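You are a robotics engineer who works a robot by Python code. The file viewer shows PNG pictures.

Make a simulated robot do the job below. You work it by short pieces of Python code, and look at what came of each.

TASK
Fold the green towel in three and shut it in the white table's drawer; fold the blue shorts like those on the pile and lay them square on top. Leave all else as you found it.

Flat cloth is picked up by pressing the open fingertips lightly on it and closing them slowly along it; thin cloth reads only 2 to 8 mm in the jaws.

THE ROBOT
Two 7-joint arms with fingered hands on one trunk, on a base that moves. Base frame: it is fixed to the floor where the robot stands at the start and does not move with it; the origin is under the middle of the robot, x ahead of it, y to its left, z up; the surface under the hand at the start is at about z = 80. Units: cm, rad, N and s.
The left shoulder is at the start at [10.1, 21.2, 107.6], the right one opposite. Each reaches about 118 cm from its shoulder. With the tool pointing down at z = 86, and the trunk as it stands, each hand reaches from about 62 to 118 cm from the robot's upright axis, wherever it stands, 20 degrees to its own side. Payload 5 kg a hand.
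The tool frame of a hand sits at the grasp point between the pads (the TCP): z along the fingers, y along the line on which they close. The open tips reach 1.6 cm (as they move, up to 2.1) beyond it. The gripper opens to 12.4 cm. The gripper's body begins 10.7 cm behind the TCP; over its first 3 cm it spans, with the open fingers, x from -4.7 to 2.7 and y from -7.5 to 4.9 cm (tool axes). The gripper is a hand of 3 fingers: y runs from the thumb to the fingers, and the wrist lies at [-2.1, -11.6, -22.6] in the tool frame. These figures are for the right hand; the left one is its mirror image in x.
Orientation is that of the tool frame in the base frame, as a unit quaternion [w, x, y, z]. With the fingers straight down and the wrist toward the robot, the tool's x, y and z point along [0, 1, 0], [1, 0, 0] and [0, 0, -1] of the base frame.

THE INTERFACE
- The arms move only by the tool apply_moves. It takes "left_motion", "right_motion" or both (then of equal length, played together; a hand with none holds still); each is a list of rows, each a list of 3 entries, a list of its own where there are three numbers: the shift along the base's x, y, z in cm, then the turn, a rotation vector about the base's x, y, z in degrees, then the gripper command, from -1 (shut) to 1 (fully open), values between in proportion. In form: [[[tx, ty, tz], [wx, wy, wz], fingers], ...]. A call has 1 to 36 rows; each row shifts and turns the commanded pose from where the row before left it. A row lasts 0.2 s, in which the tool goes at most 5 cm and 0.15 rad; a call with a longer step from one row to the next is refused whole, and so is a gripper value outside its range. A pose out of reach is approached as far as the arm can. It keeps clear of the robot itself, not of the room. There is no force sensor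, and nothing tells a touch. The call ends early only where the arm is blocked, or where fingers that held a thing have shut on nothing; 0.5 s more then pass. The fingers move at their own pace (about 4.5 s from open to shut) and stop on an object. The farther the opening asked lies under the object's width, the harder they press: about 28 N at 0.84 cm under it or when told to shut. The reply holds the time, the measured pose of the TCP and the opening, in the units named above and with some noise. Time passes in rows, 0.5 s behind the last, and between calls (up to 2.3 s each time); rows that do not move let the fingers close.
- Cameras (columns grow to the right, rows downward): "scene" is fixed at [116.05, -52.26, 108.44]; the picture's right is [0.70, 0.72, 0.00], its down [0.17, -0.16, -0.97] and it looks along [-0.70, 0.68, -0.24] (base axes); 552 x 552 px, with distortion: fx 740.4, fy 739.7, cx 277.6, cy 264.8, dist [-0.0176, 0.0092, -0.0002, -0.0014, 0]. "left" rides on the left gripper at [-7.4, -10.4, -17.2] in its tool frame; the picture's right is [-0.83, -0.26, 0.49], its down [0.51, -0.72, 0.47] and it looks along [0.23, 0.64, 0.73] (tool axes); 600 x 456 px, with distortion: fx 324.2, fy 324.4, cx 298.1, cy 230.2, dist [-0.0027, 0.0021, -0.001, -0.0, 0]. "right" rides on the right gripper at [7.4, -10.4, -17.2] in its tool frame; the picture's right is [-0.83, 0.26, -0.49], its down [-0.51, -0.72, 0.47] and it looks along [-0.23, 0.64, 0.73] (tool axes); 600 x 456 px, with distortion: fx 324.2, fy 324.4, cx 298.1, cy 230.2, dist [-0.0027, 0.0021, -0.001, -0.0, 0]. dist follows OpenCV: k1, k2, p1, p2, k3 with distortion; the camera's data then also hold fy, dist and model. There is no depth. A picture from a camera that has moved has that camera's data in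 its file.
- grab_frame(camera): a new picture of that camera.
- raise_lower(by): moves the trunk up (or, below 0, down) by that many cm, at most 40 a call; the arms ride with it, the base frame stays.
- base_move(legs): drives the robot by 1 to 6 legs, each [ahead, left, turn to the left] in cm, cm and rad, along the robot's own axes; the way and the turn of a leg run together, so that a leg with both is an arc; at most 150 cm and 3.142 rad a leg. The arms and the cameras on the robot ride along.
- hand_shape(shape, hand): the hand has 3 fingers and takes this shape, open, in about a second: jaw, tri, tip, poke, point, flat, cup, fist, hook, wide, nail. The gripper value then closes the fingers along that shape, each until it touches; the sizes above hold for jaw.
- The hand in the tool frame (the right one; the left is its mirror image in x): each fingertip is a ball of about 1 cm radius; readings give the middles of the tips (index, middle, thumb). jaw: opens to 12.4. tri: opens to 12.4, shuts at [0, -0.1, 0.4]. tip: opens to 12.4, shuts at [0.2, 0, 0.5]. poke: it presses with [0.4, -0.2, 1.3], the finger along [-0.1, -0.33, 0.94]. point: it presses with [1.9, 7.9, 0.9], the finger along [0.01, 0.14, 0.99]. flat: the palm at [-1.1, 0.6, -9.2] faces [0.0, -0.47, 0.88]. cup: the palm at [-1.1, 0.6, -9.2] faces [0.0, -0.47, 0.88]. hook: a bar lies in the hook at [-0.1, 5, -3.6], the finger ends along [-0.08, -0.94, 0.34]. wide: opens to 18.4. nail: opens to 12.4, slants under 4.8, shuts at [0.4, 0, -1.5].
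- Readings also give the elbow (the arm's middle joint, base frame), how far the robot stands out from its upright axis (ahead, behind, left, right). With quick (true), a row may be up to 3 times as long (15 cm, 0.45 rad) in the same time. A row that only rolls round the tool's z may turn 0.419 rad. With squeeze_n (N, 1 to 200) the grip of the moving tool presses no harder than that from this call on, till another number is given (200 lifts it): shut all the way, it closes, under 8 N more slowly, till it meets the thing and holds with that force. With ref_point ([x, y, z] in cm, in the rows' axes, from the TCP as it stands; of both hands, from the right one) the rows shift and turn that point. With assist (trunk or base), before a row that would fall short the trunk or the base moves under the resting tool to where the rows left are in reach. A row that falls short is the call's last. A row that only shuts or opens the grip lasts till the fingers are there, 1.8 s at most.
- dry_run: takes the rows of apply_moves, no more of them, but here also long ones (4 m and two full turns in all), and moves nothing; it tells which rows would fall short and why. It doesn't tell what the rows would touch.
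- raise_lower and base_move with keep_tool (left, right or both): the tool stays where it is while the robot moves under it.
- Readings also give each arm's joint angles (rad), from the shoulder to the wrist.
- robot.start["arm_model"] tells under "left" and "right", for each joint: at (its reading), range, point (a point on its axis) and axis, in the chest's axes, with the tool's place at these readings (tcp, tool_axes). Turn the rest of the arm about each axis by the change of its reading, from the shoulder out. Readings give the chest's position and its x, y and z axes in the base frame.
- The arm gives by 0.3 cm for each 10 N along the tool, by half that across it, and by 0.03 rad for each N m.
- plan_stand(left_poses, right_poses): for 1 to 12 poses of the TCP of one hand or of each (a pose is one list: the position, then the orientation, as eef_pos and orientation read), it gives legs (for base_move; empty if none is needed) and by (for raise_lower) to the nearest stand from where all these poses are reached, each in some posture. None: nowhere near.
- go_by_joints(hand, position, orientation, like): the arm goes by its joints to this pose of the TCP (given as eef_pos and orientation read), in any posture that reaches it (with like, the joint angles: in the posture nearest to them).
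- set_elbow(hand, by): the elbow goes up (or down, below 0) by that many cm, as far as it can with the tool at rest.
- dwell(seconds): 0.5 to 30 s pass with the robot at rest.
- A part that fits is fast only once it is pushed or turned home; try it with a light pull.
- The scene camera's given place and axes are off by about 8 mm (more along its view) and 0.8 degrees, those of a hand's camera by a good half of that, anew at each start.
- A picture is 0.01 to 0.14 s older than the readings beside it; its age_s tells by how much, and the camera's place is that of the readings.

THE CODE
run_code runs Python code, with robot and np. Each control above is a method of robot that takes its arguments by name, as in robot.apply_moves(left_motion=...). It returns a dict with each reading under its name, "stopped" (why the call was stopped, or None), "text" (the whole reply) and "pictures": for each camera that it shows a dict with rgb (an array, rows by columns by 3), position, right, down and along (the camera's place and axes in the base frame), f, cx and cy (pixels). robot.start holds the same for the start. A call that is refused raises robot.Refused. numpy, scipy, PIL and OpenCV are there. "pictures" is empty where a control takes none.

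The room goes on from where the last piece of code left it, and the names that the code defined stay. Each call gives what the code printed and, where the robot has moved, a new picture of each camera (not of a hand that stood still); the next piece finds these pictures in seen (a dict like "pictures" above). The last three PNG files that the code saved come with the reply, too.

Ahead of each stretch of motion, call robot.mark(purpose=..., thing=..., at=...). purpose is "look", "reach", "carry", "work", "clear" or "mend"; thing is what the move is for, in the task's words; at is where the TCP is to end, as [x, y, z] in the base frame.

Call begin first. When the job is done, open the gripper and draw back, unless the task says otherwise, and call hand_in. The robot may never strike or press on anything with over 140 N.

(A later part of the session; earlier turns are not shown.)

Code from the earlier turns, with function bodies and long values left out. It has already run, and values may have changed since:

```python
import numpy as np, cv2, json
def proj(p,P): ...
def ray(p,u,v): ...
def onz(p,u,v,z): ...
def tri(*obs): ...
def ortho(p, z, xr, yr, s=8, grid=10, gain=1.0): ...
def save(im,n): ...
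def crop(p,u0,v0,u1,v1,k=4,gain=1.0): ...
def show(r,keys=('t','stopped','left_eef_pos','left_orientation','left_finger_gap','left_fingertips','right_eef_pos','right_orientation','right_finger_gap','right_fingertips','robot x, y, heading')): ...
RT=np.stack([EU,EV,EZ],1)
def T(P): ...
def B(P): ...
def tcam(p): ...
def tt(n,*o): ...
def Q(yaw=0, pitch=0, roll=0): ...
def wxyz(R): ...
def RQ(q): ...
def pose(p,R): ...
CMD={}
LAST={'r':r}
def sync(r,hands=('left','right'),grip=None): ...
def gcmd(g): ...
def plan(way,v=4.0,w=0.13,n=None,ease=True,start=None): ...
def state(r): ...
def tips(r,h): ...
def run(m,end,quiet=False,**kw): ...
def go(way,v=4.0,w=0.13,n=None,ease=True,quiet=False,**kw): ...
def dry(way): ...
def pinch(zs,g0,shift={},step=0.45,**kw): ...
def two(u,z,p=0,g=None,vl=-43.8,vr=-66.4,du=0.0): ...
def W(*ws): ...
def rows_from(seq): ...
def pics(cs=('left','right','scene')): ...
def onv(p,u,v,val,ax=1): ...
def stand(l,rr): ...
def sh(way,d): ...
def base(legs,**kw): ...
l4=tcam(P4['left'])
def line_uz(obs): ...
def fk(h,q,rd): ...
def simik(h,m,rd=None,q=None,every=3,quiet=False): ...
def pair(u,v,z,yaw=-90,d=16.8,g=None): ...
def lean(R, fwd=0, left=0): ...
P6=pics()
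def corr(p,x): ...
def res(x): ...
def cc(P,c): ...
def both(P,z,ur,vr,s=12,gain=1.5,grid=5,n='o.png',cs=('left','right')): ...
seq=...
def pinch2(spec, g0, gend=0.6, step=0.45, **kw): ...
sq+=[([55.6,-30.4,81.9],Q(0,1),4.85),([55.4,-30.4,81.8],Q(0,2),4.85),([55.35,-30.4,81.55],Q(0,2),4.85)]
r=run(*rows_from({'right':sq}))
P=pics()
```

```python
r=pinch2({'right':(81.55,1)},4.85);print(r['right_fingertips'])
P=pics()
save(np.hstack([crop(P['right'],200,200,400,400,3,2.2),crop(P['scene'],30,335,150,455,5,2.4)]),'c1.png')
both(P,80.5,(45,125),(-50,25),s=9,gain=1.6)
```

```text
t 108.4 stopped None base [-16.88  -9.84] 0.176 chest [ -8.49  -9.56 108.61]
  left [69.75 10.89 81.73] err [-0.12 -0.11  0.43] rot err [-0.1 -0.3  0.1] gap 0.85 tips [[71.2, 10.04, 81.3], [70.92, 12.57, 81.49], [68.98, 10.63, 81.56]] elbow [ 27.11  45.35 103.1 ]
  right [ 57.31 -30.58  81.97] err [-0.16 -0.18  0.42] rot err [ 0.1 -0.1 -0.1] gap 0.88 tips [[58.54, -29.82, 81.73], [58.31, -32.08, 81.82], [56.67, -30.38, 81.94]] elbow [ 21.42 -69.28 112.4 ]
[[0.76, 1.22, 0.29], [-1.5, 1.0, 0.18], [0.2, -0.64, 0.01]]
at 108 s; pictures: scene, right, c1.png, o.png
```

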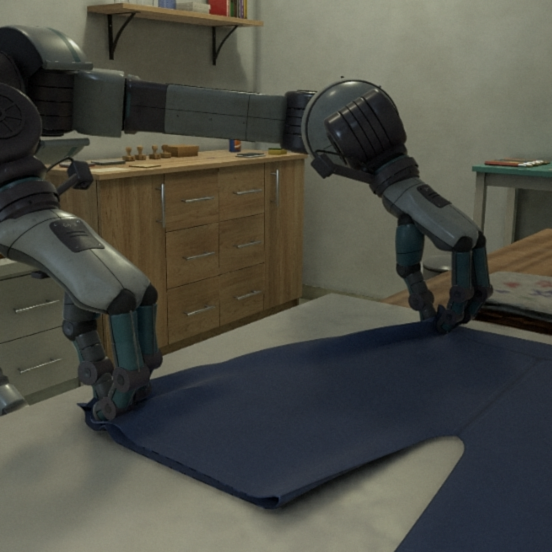

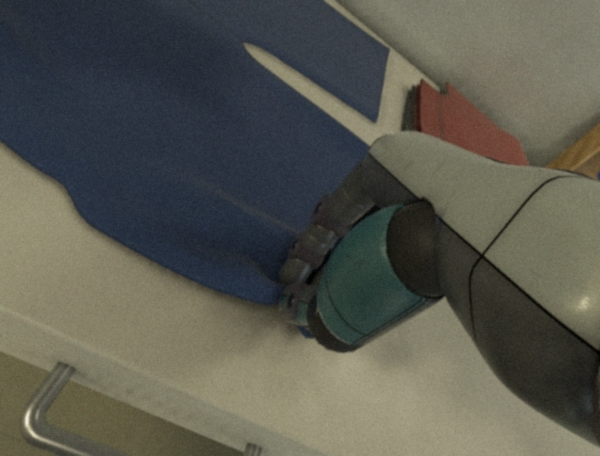

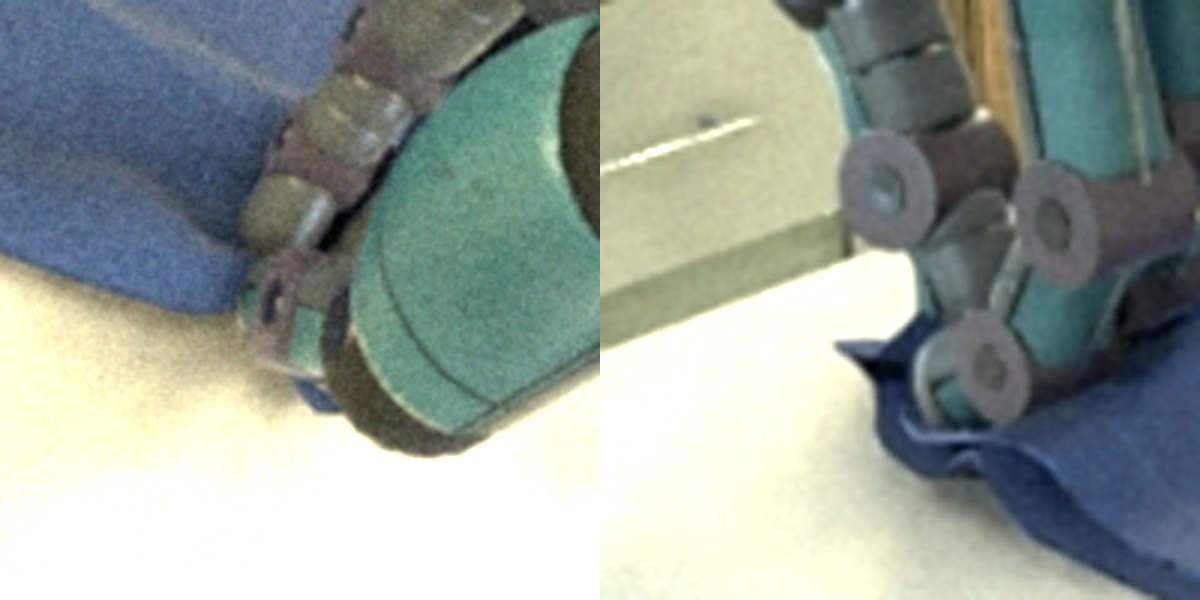

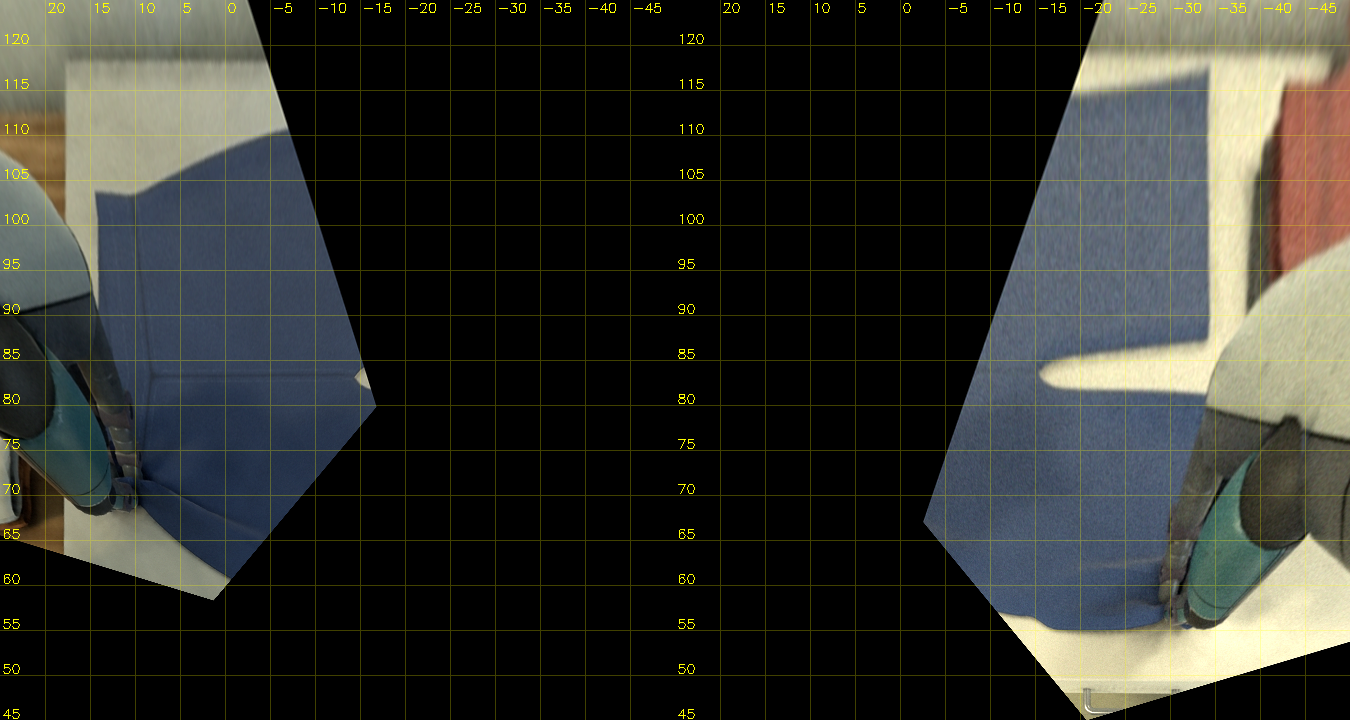

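```python
print(proj(l4,np.array([105.5,-71.2,108.4])))
RL,RR=13.7,27.8;VL,VR=11.0,-30.4
def arc(th,uc,p,dl=0,dr=0):
    a=np.radians(th)
    o=np.array([-1.2*np.sin(np.radians(p)),0,1.2*np.cos(np.radians(p))])
    return ((np.array([uc-(RL+dl)*np.cos(a),VL,80.4+(RL+dl)*np.sin(a)])+o,Q(0,p),None),(np.array([uc-(RR+dr)*np.cos(a),VR,80.6+(RR+dr)*np.sin(a)])+o,Q(0,p),None))
way=W(arc(10,83,0),arc(27,80,0),arc(48,76.8,-2),arc(68,77,-6),arc(88,77.5,-10))
for a,b in zip(way['left'],way['right']):print(a[0].round(1),b[0].round(1),np.linalg.norm(a[0]-b[0]).round(1))
m,end=plan(way,v=3.0);print(robot.dry_run(**m)['text'])
```

```text
[461.63669531  54.88498817]
[69.5 11.  84. ] [ 55.6 -30.4  86.6] 43.7
[67.8 11.  87.8] [ 55.2 -30.4  94.4] 43.8
[67.7 11.  91.8] [ 58.2 -30.4 102.5] 43.8
[72.  11.  94.3] [ 66.7 -30.4 107.6] 43.8
[77.2 11.  95.3] [ 76.7 -30.4 109.6] 43.8
every row is in reach
left fingertips at the last pose, as now bent (base frame): [[75.6, 23.2, 94.6], [74.9, 25.6, 94.8], [73.4, 23.4, 95.3]]
right fingertips at the last pose, as now bent (base frame): [[81.7, -16.1, 109.0], [82.0, -18.4, 109.2], [80.1, -17.0, 109.7]]
at 108 s; pictures: scene
```

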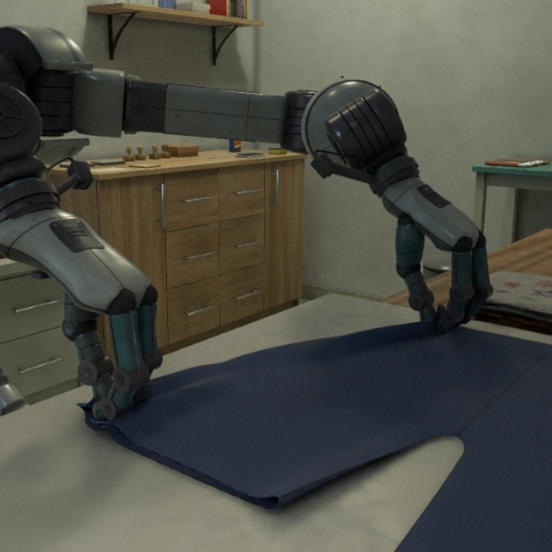

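```python
robot.mark(purpose='work',thing='blue shorts, leg onto leg',at=[float(x) for x in B([104,-30.3,83.5])])
VR=-30.2
way=W(arc(10,83,0),arc(27,80,0),arc(48,76.8,-2),arc(68,77,-6),arc(88,77.5,-10))
r=go(way,v=3.0)
P=pics()
both(P,80.5,(55,125),(-50,25),s=9,gain=1.6)
save(ortho(cc(P,'scene'),80.5,(50,105),(-45,25),s=12,gain=1.7,grid=5),'o2.png')
```

```text
t 112.5 stopped None base [-16.88  -9.84] 0.176 chest [ -8.34  -9.55 108.8 ]
  left [77.15 10.8  95.33] err [-0.08 -0.2   0.06] rot err [ 0.2 -0.1 -0. ] gap 0.29 tips [[78.33, 9.72, 94.62], [77.96, 12.41, 94.91], [76.19, 10.45, 95.28]] elbow [ 33.7   37.11 110.29]
  right [ 76.73 -30.34 109.52] err [-0.   -0.14 -0.04] rot err [0.2 0.1 0. ] gap 0.0 tips [[77.52, -29.61, 109.02], [77.1, -31.84, 109.17], [76.46, -30.36, 109.46]] elbow [ 32.13 -54.25 123.  ]
at 113 s; pictures: scene, right, left, o.png, o2.png
```

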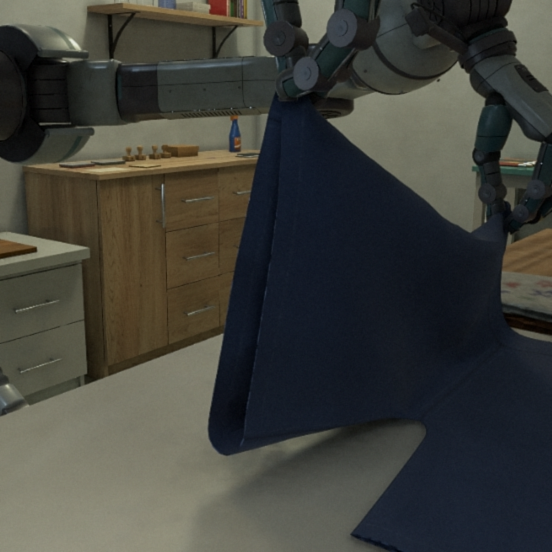

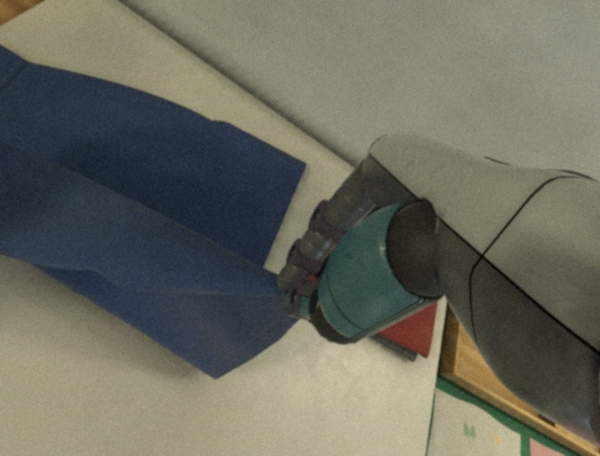

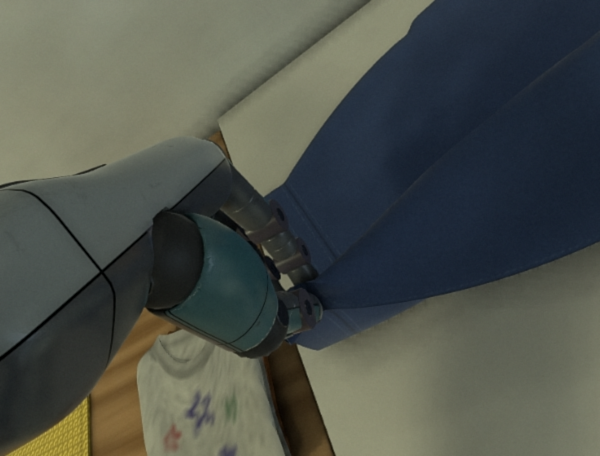

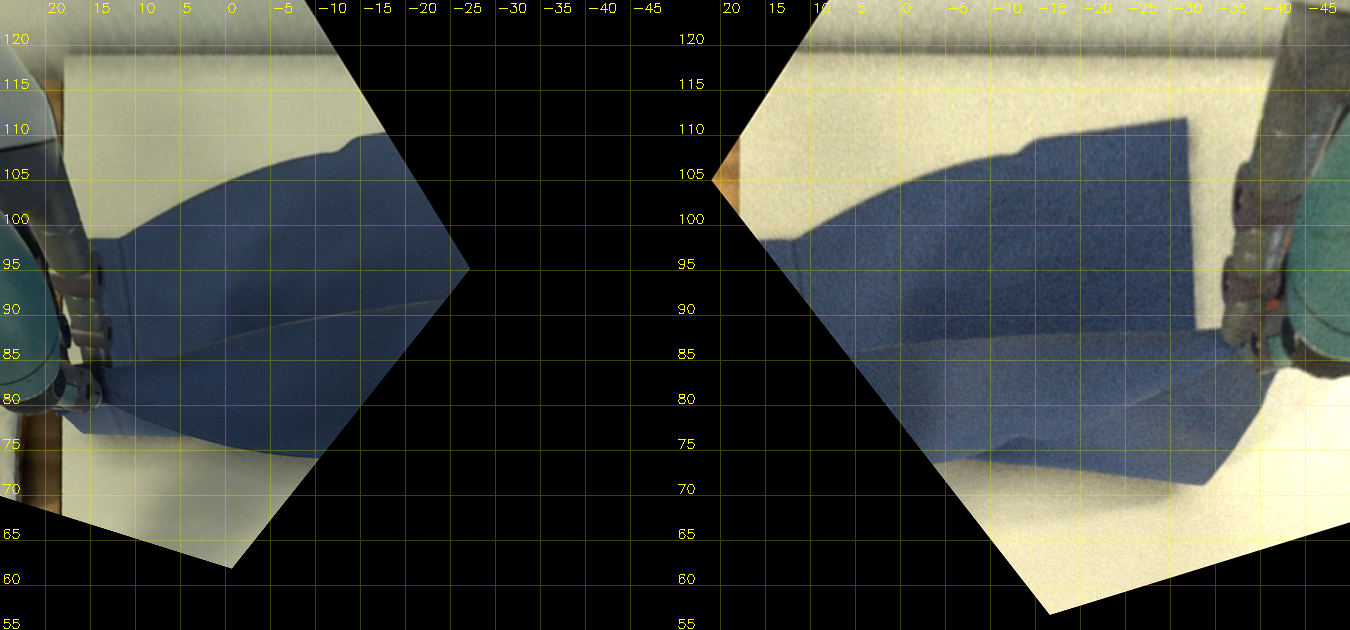

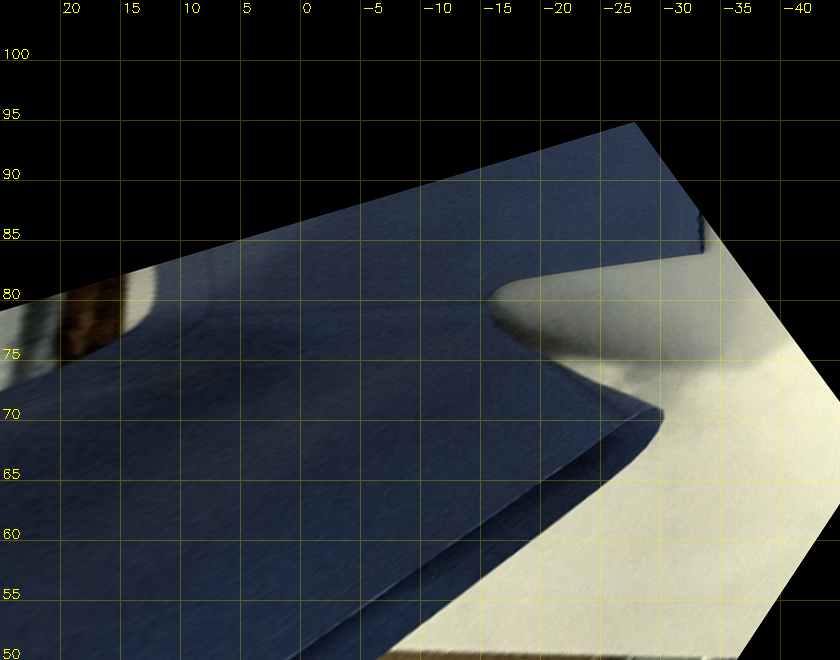

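```python
def arc2(th,pl,pr,dl=0,dr=0):
    a=np.radians(th);out=[]
    for c,rr,p,z0 in(((78.9,11.45),RL+dl,pl,80.5),((80.0,-29.8),RR+dr,pr,80.7)):
        o=np.array([-1.2*np.sin(np.radians(p)),0,1.2*np.cos(np.radians(p))]);x=-rr*np.cos(a)
        out.append((np.array([c[0]+x,c[1]+0.04*x,z0+rr*np.sin(a)])+o,Q(2,p),None))
    return tuple(out)
w3=W(arc2(105,-16,-12,-0.3,-0.3),arc2(125,-24,-16,-0.5,-0.5),arc2(145,-33,-19,-0.5,-0.5),arc2(160,-40,-21,-0.5,-0.5),arc2(170,-42,-22,-0.3,-0.3))
for a,b in zip(w3['left'],w3['right']):print(a[0].round(1),b[0].round(1),np.linalg.norm(a[0]-b[0]).round(1))
for d in([-32,0,0],[-32,15,0],[-32,26,0]):
    w={h:[(CMD[h]['p'],None,None)]+w3[h] for h in w3}
    m,end=plan(sh(w,np.array(d)),v=3.5);print(d,len(m['left_motion']));print(robot.dry_run(**m)['text'].split('left fingertips')[0])
    for h in w:print(h,simik(h,m,quiet=True).round(2))
```

```text
[82.7 11.6 94.6] [ 87.4 -29.5 108.4] 43.6
[87.  11.8 92.4] [ 96.  -29.2 104.2] 43.5
[90.4 11.9 89.1] [102.8 -28.9  97.5] 43.5
[92.1 11.9 85.9] [106.1 -28.8  91.2] 43.4
[92.9 12.  83.7] [107.5 -28.7  86.6] 43.3
[-32, 0, 0] 34
every row is in reach

left [ 2.15  0.71 -1.45  1.44  1.57 -1.7   0.75]
right [ 2.36  0.57 -1.76  1.19 -1.56  1.3  -2.54]
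[-32, 15, 0] 35
every row is in reach

left [ 2.15  0.88 -1.46  1.36  1.56 -1.7   0.52]
right [ 2.36  0.36 -1.75  1.13 -1.57  1.32 -2.39]
[-32, 26, 0] 38
Traceback (most recent call last):
  File "code61", line 12, in <module>
    m,end=plan(sh(w,np.array(d)),v=3.5);print(d,len(m['left_motion']));print(robot.dry_run(**m)['text'].split('left fingertips')[0])
                                                                             ~~~~~~~~~~~~~^^^^^
Refused: the rows must be a list of 1 to 36 entries
at 113 s; pictures: scene
```

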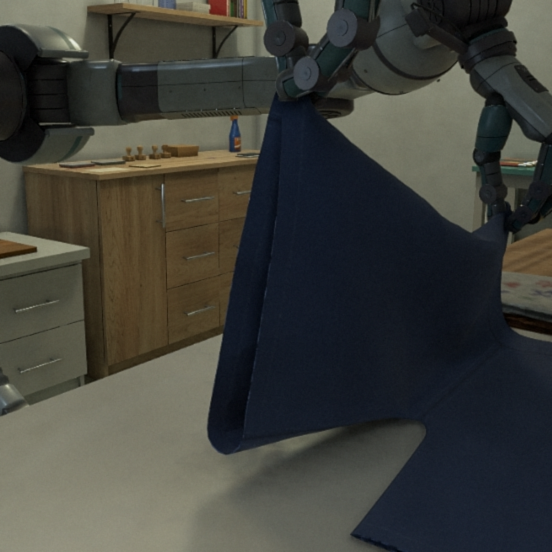

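```python
d=np.array([-32,22,0])
w={h:[(CMD[h]['p'],None,None)]+w3[h] for h in w3}
dry(sh(w,d))
ls=[([104,-11,82.5],Q(-88)),([104,-11,112],Q(-88)),([110,-42,112],lean(Q(-90),15)),([110.5,-65,87],lean(Q(-90),15,25))]
rs=[([84,-12,82.5],Q(92)),([84,-12,112],Q(92)),([90,-42,112],Q(90)),([90.5,-65,87],lean(Q(90),0,25))]
print(robot.plan_stand(left_poses=[pose(*a) for a in ls],right_poses=[pose(*a) for a in rs])['text'])
```

```text
every row is in reach
left fingertips at the last pose, as now bent (base frame): [[55.0, 43.3, 82.4], [54.3, 45.3, 83.0], [53.5, 43.4, 84.1]]
right fingertips at the last pose, as now bent (base frame): [[76.0, 7.0, 85.9], [76.2, 4.7, 86.2], [75.2, 6.0, 86.6]]
legs: [[52.5, -30.0, 0.0]]
by: 0.0
at 113 s; pictures: scene
```

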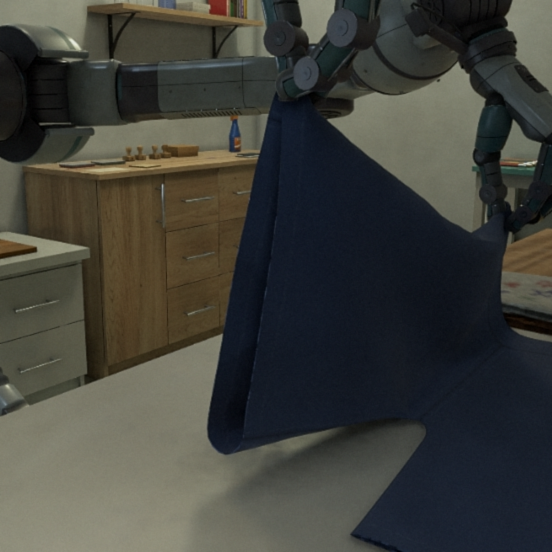

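```python
S6=cc(P6,'scene')
for vv in(-20,0): print('knee tip',onv(S6,27,402,vv).round(1))
print(LAST['r']['stands out'])
d=np.array([-36,29,0])
dry(sh(w,d))
```

```text
knee tip [ 29.6 -20.   70.7]
knee tip [-0.6  0.  55.8]
[101.0, 30.0, 55.0, 53.0]
every row is in reach
left fingertips at the last pose, as now bent (base frame): [[49.9, 49.5, 82.4], [49.1, 51.5, 83.0], [48.4, 49.6, 84.1]]
right fingertips at the last pose, as now bent (base frame): [[70.8, 13.2, 85.9], [71.1, 10.9, 86.2], [70.1, 12.2, 86.6]]
at 113 s; pictures: scene
```

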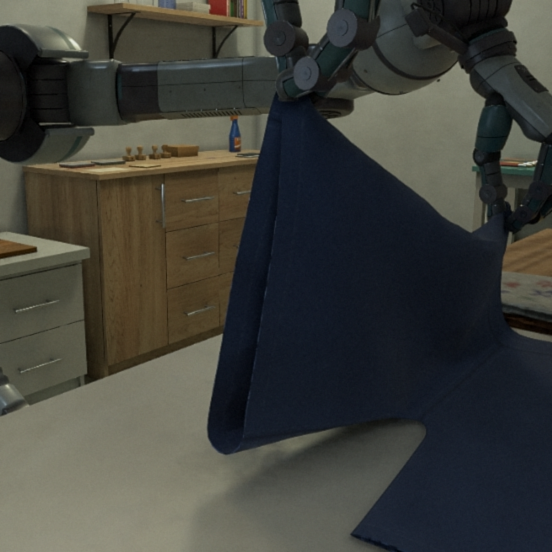

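```python
keep={h:dict(CMD[h]) for h in CMD}
r=robot.base_move(legs=[[36,-29,0]],keep_tool='both');LAST['r']=r
state(r);print(r['left_joint angles'],r['right_joint angles'],r['stands out'])
sync(r)
```

```text
t 122.9 stopped None base [ 18.88 -38.15] 0.171 chest [ 27.32 -38.36 108.82]
  left [76.81 10.96 95.33] err [-0.42 -0.04  0.06] rot err [-0.1  0.1 -0. ] gap 0.32 tips [[78.11, 10.32, 94.57], [77.59, 12.45, 94.84], [76.01, 10.8, 95.34]] elbow [ 30.16  30.72 108.68]
  right [ 76.35 -30.22 109.59] err [-0.39 -0.02  0.03] rot err [0.1 0.1 0.1] gap 0.0 tips [[77.13, -29.49, 109.09], [76.72, -31.72, 109.25], [76.08, -30.24, 109.53]] elbow [ 66.53 -76.63 132.09]
[2.168, 1.614, -1.251, 2.103, 1.492, -1.395, 0.497] [2.787, 0.44, -1.567, 2.025, -1.461, 1.571, -1.557] [65.0, 30.0, 77.0, 45.0]
at 123 s; pictures: scene, right, left
```

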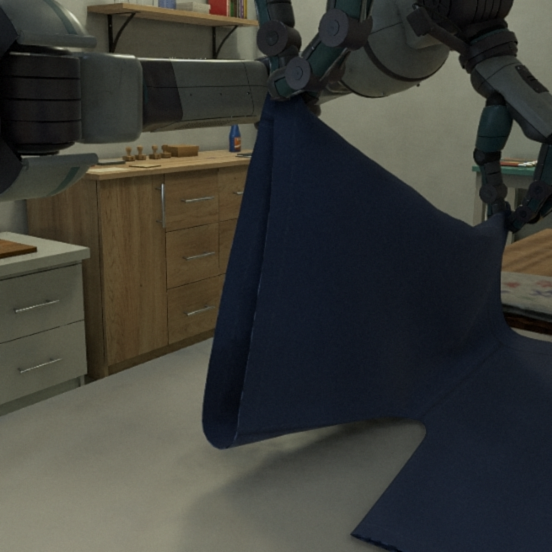

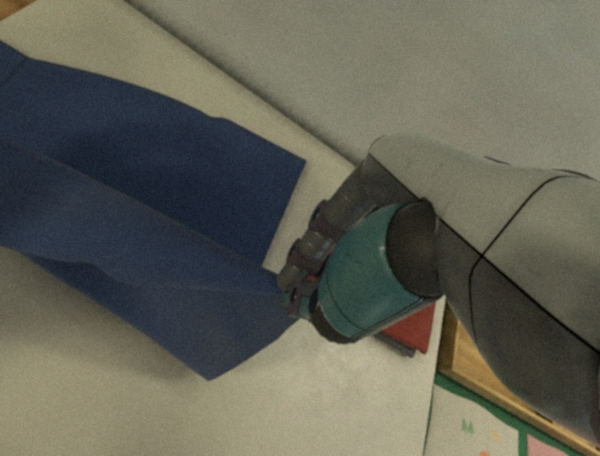

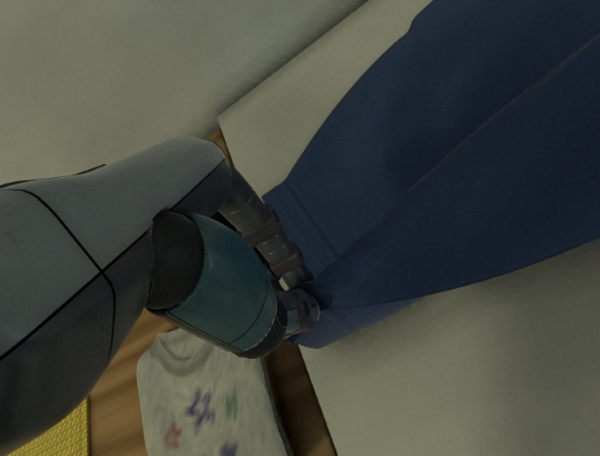

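```python
w3=W(arc2(105,-16,-12,-0.3,-0.3),arc2(125,-24,-16,-0.5,-0.5),arc2(145,-33,-19,-0.6,-0.6),arc2(160,-40,-21,-0.6,-0.7),arc2(167,-42,-22,-0.6,-0.7))
m,end=plan(w3,v=3.2);o=robot.dry_run(**m)['text'];print(o)
assert o.startswith('every row')
r=run(m,end)
P=pics()
both(P,80.5,(70,125),(-45,25),s=10,gain=1.7)
```

```text
every row is in reach
left fingertips at the last pose, as now bent (base frame): [[89.9, 27.1, 83.0], [89.2, 29.1, 83.6], [88.4, 27.2, 84.7]]
right fingertips at the last pose, as now bent (base frame): [[110.6, -9.3, 87.2], [110.9, -11.6, 87.5], [109.9, -10.3, 87.9]]
t 127.3 stopped None base [ 18.89 -38.16] 0.171 chest [ 27.35 -38.41 108.74]
  left [92.48 11.88 84.28] err [ 0.01 -0.08 -0.06] rot err [ 0.2 -0.2 -0. ] gap 0.31 tips [[93.17, 11.3, 83.03], [92.85, 13.39, 83.46], [91.66, 11.62, 84.6]] elbow [ 55.47  22.68 105.31]
  right [106.89 -28.87  87.88] err [ 0.03 -0.13 -0.03] rot err [-0.1 -0.3  0.2] gap 0.0 tips [[107.52, -28.12, 87.23], [107.23, -30.36, 87.48], [106.6, -28.91, 87.87]] elbow [ 76.22 -65.12 113.6 ]
at 127 s; pictures: scene, right, left, o.png
```

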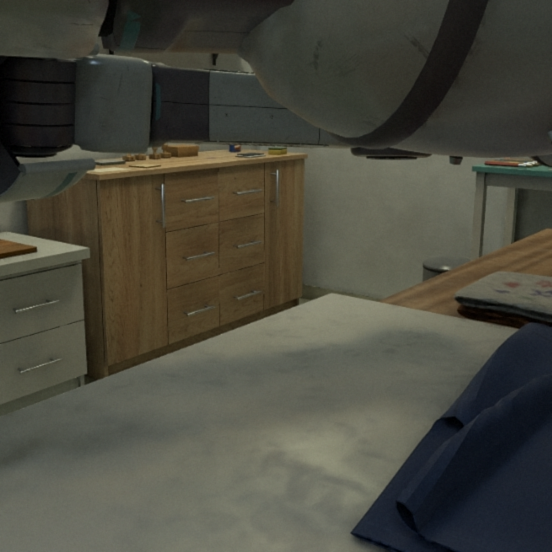

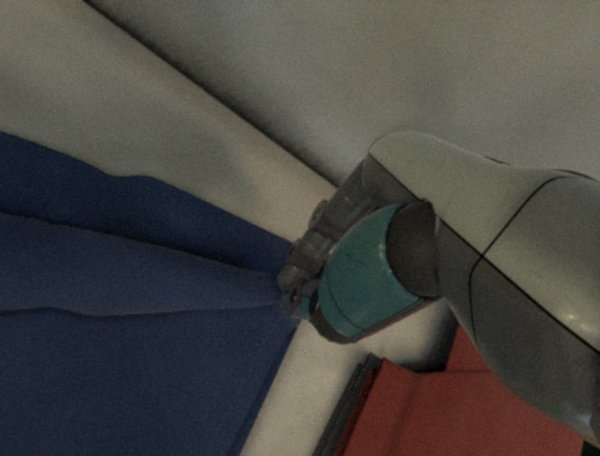

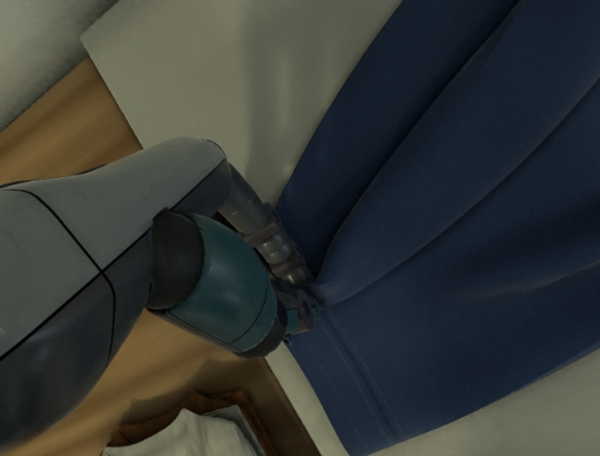

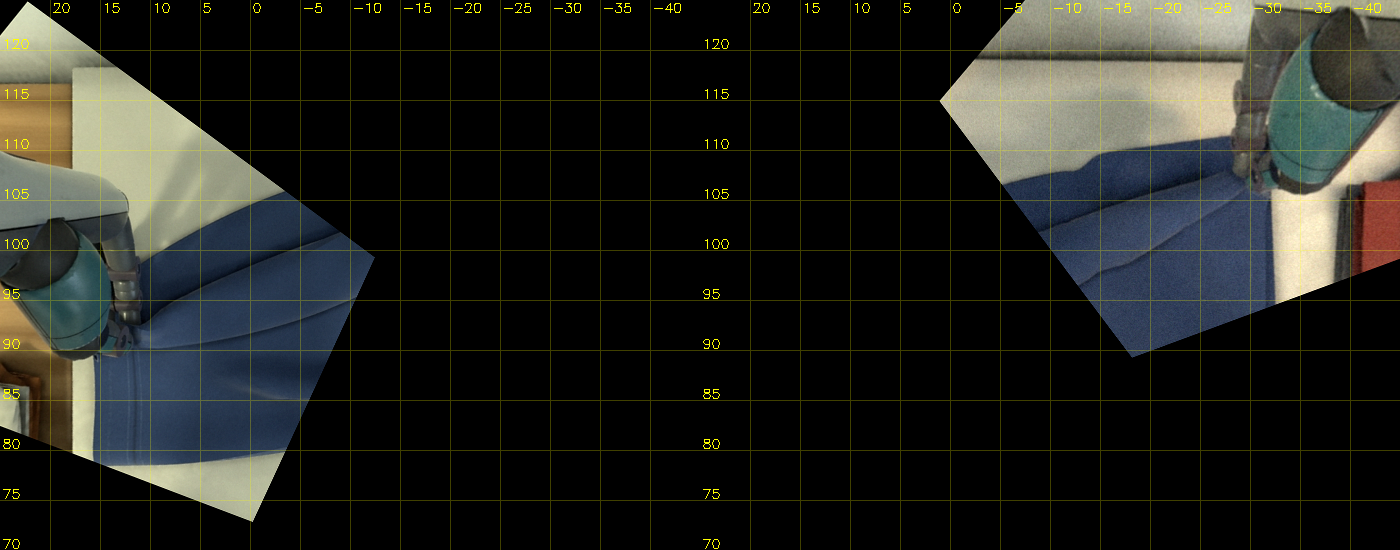

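```python
r=go({'left':[([93.3,11.8,83.5],None,None)],'right':[([108.5,-29.1,84.3],None,None)]},n=4,quiet=True)
robot.mark(purpose='clear',thing='blue shorts, leg onto leg',at=[float(x) for x in B([106,-30,95])])
pl,pr=CMD['left']['p'].copy(),CMD['right']['p'].copy()
seq={'left':[(pl+[du,dv,dz],Q(2,pt),g) for du,dv,dz,g,pt in[(0,0,0.1,1.5,-42),(0.1,0,0.35,2,-42),(0.3,0,0.7,2.6,-42),(0.9,0,1.1,3.1,-42),(2.0,0.2,1.8,3.6,-41),(3.6,0.5,3.0,4,-38),(5.0,0.8,4.8,4,-34),(5.8,1,7,4,-29),(6,1,9.2,4,-24),(5.7,1,10.8,4,-20),(5.4,1,11.5,4,-18)]],
'right':[(pr+[du,dv,dz],Q(2,pt),g) for du,dv,dz,g,pt in[(0,0,0.05,1.5,-22),(0,0,0.2,2,-22),(0.1,0,0.4,2.6,-21),(0.4,0,0.7,3.1,-20),(0.9,-0.2,1.4,3.5,-17),(1.5,-0.5,2.7,3.5,-14),(1.8,-0.8,4.5,3.5,-11),(1.4,-1,6.7,3.5,-9),(0.3,-1,8.8,3.5,-8),(-1.2,-1,10.3,3.5,-8),(-2.2,-1,11,3.5,-8)]]}
r=run(*rows_from(seq))
P=pics()
both(P,81,(70,125),(-45,25),s=10,gain=1.7)
```

```text
t 131.8 stopped None base [ 18.89 -38.15] 0.171 chest [ 27.35 -38.41 108.78]
  left [98.73 12.74 94.98] err [ 0.03 -0.06 -0.02] rot err [ 0.1 -0.   0.1] gap 3.71 tips [[101.39, 11.92, 93.55], [101.24, 14.4, 93.61], [95.68, 12.67, 95.55]] elbow [ 52.9   24.25 108.39]
  right [106.32 -30.2   95.41] err [ 0.02 -0.1   0.11] rot err [0.2 0.3 0.1] gap 3.33 tips [[108.9, -29.15, 94.56], [109.07, -31.68, 94.48], [103.53, -30.34, 95.41]] elbow [ 74.36 -70.08 118.89]
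at 132 s; pictures: scene, right, left, o.png
```

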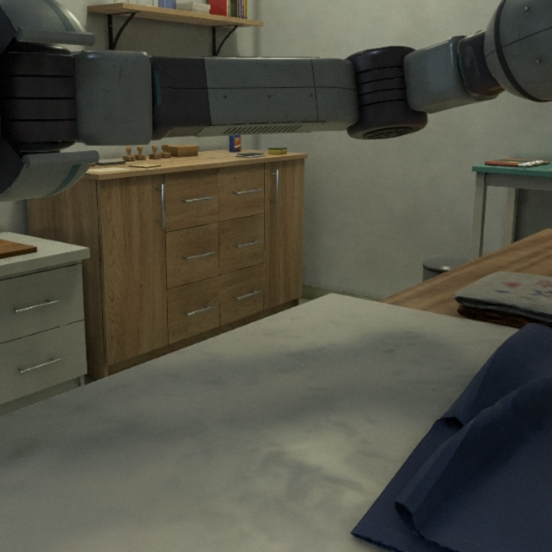

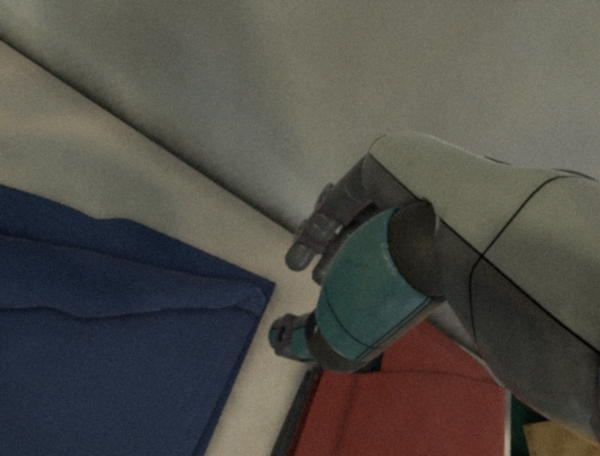

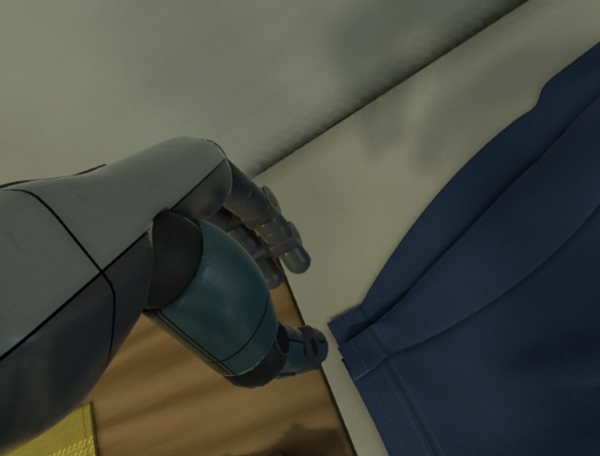

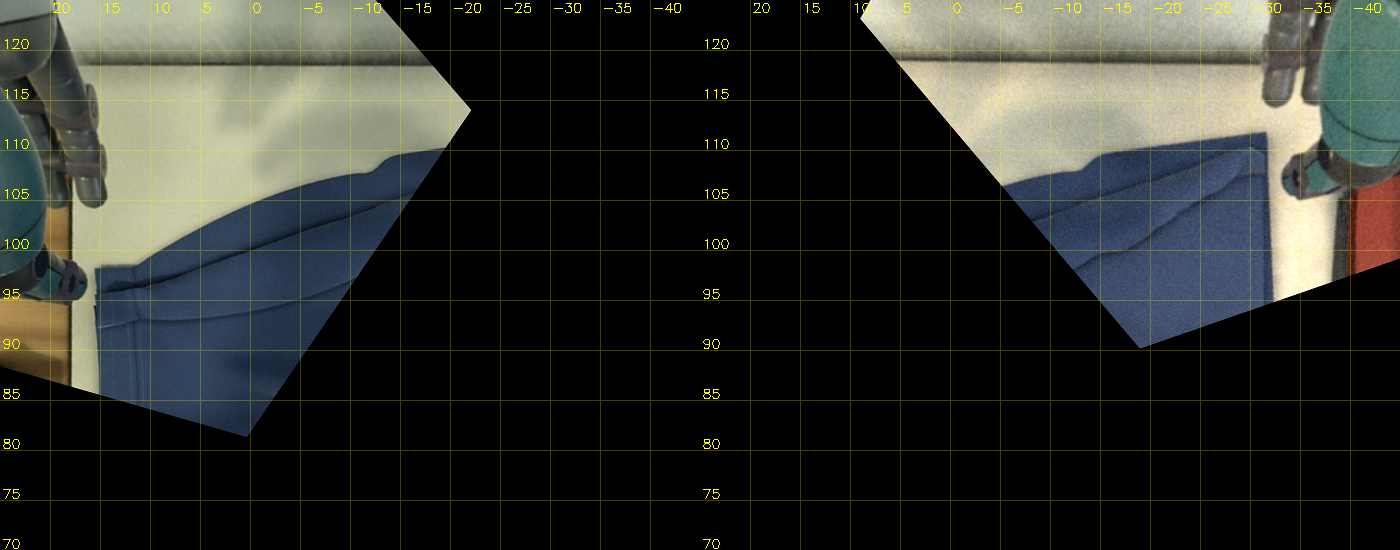

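```python
P8=P
save(crop(P['left'],300,60,600,456,3,2.6),'c1.png')
save(crop(P['right'],0,170,320,456,3,2.6),'c2.png')
save(crop(P['scene'],330,300,552,552,4,2.8),'c3.png')
print(cc(P,'left')['position'],cc(P,'right')['position'])
```

```text
[ 94.56304345   5.2882243  114.59565071] [ 97.69306523 -22.9631433  114.3822927 ]
at 132 s; pictures: c1.png, c2.png, c3.png
```

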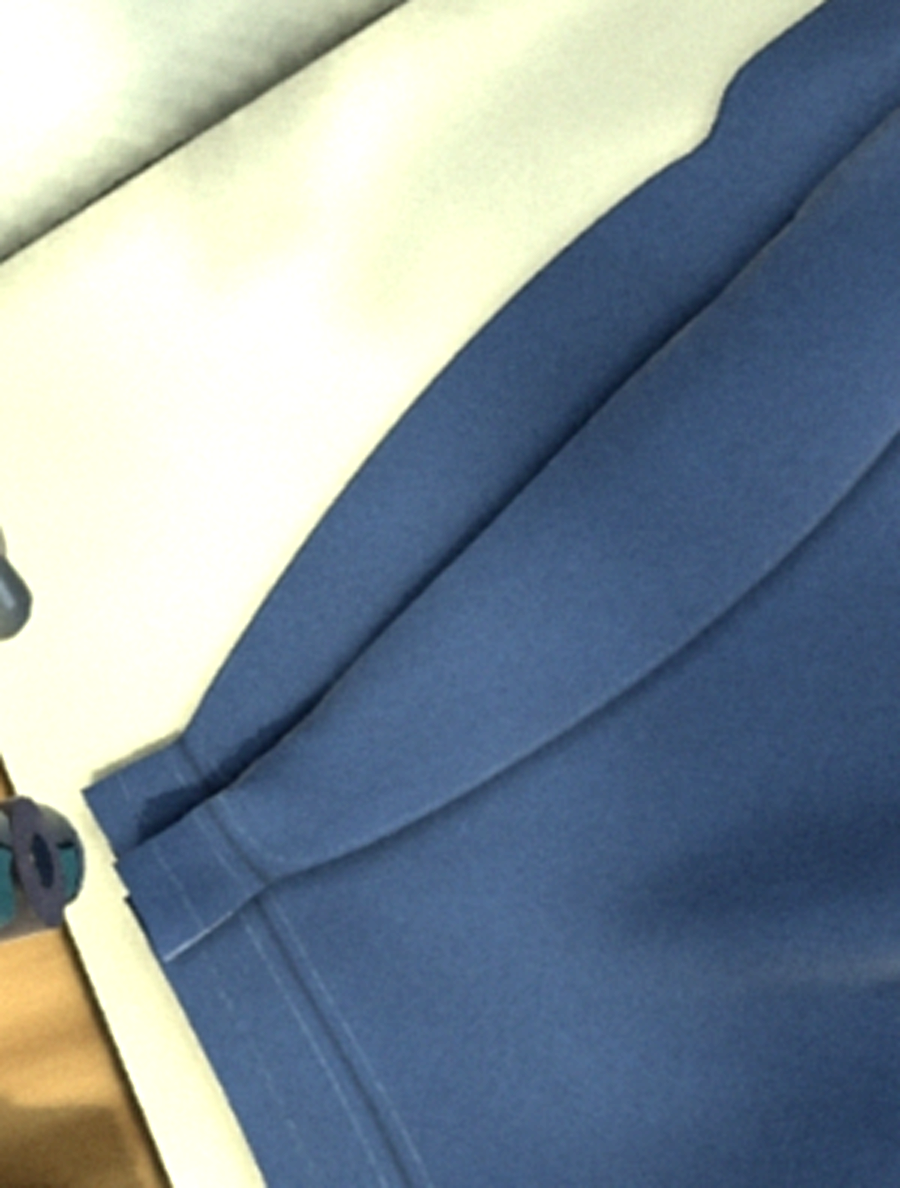

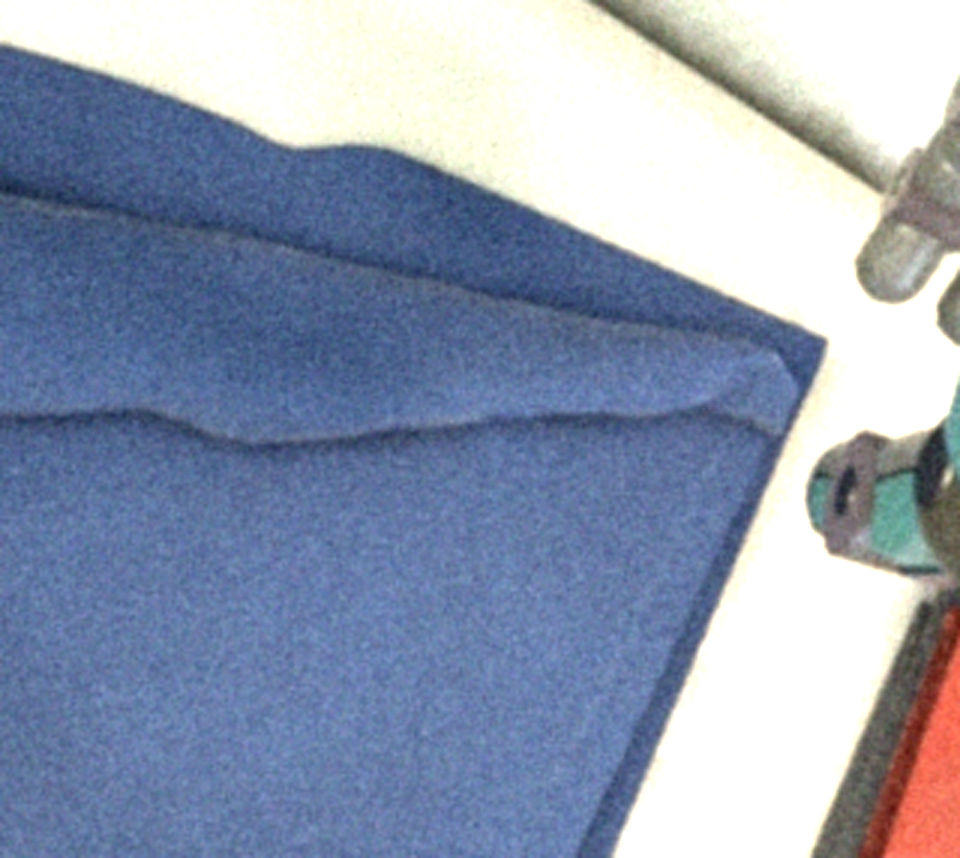

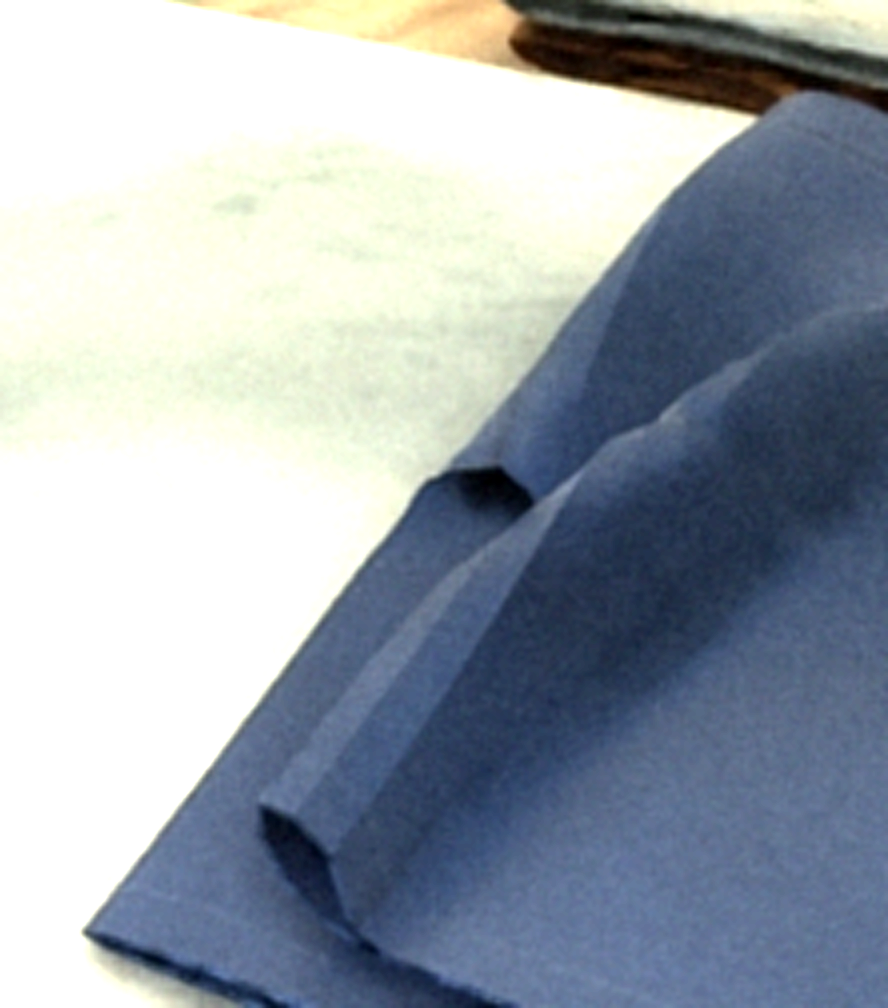

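```python
both(P,82.2,(84,116),(-34,18),s=22,gain=2.3,grid=2,cs=('left',),n='o.png')
both(P,82.2,(84,116),(-34,18),s=22,gain=2.3,grid=2,cs=('right',),n='o2.png')
```

```text
at 132 s; pictures: o.png, o2.png
```

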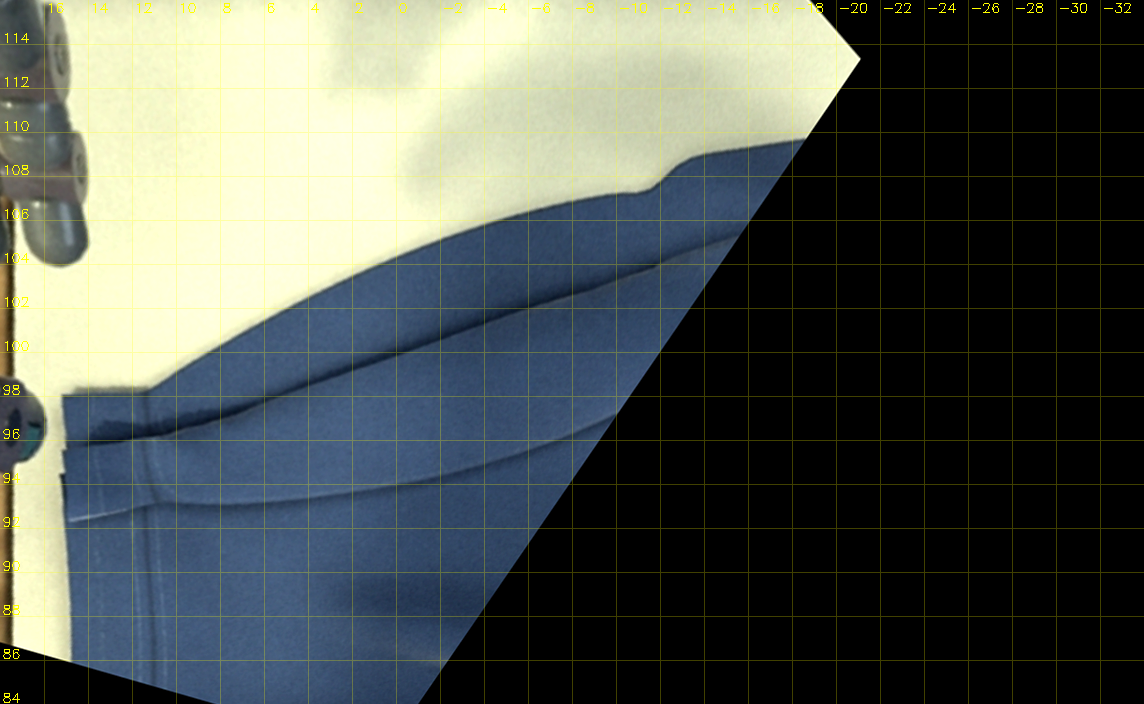

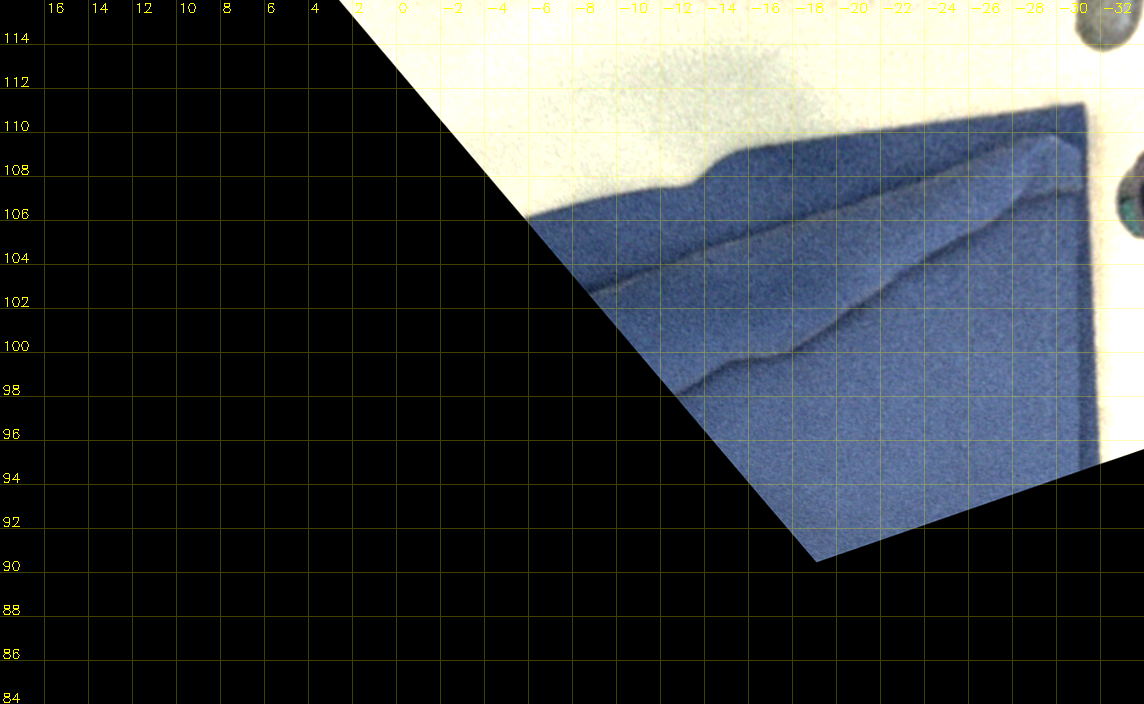

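```python
robot.mark(purpose='mend',thing='blue shorts, turned-back seam strip',at=[float(x) for x in B([97.8,-8.6,82.8])])
way={'left':[([98,-3,90],Q(15,-5),3.6),([97.8,-8.4,85.5],Q(20,0),3.6),([97.8,-8.6,82.85],Q(20,0),3.6)]}
m,end=plan(way,v=3.2);o=robot.dry_run(**m)['text'];print(o)
assert o.startswith('every row')
r=run(m,end)
P=pics()
save(np.hstack([crop(P['left'],200,170,440,400,3,2.4),crop(P['right'],0,130,160,360,3,2.4)]),'c1.png')
```

```text
every row is in reach
left fingertips at the last pose, as now bent (base frame): [[100.8, 8.8, 82.3], [99.6, 11.0, 82.3], [95.1, 6.7, 82.4]]
t 134.4 stopped None base [ 18.89 -38.15] 0.171 chest [ 27.35 -38.41 108.71]
  left [97.77 -8.69 82.82] err [-0.03 -0.09 -0.03] rot err [ 0.2  0.1 -0.1] gap 3.5 tips [[100.59, -8.62, 82.34], [99.84, -6.25, 82.34], [95.08, -9.69, 82.36]] elbow [ 56.35  21.92 103.3 ]
  right [106.29 -30.18  95.41] err [-0.01 -0.08  0.11] rot err [0.2 0.1 0.1] gap 3.33 tips [[108.87, -29.13, 94.56], [109.05, -31.67, 94.48], [103.5, -30.33, 95.41]] elbow [ 74.36 -70.08 118.89]
at 134 s; pictures: scene, left, c1.png
```

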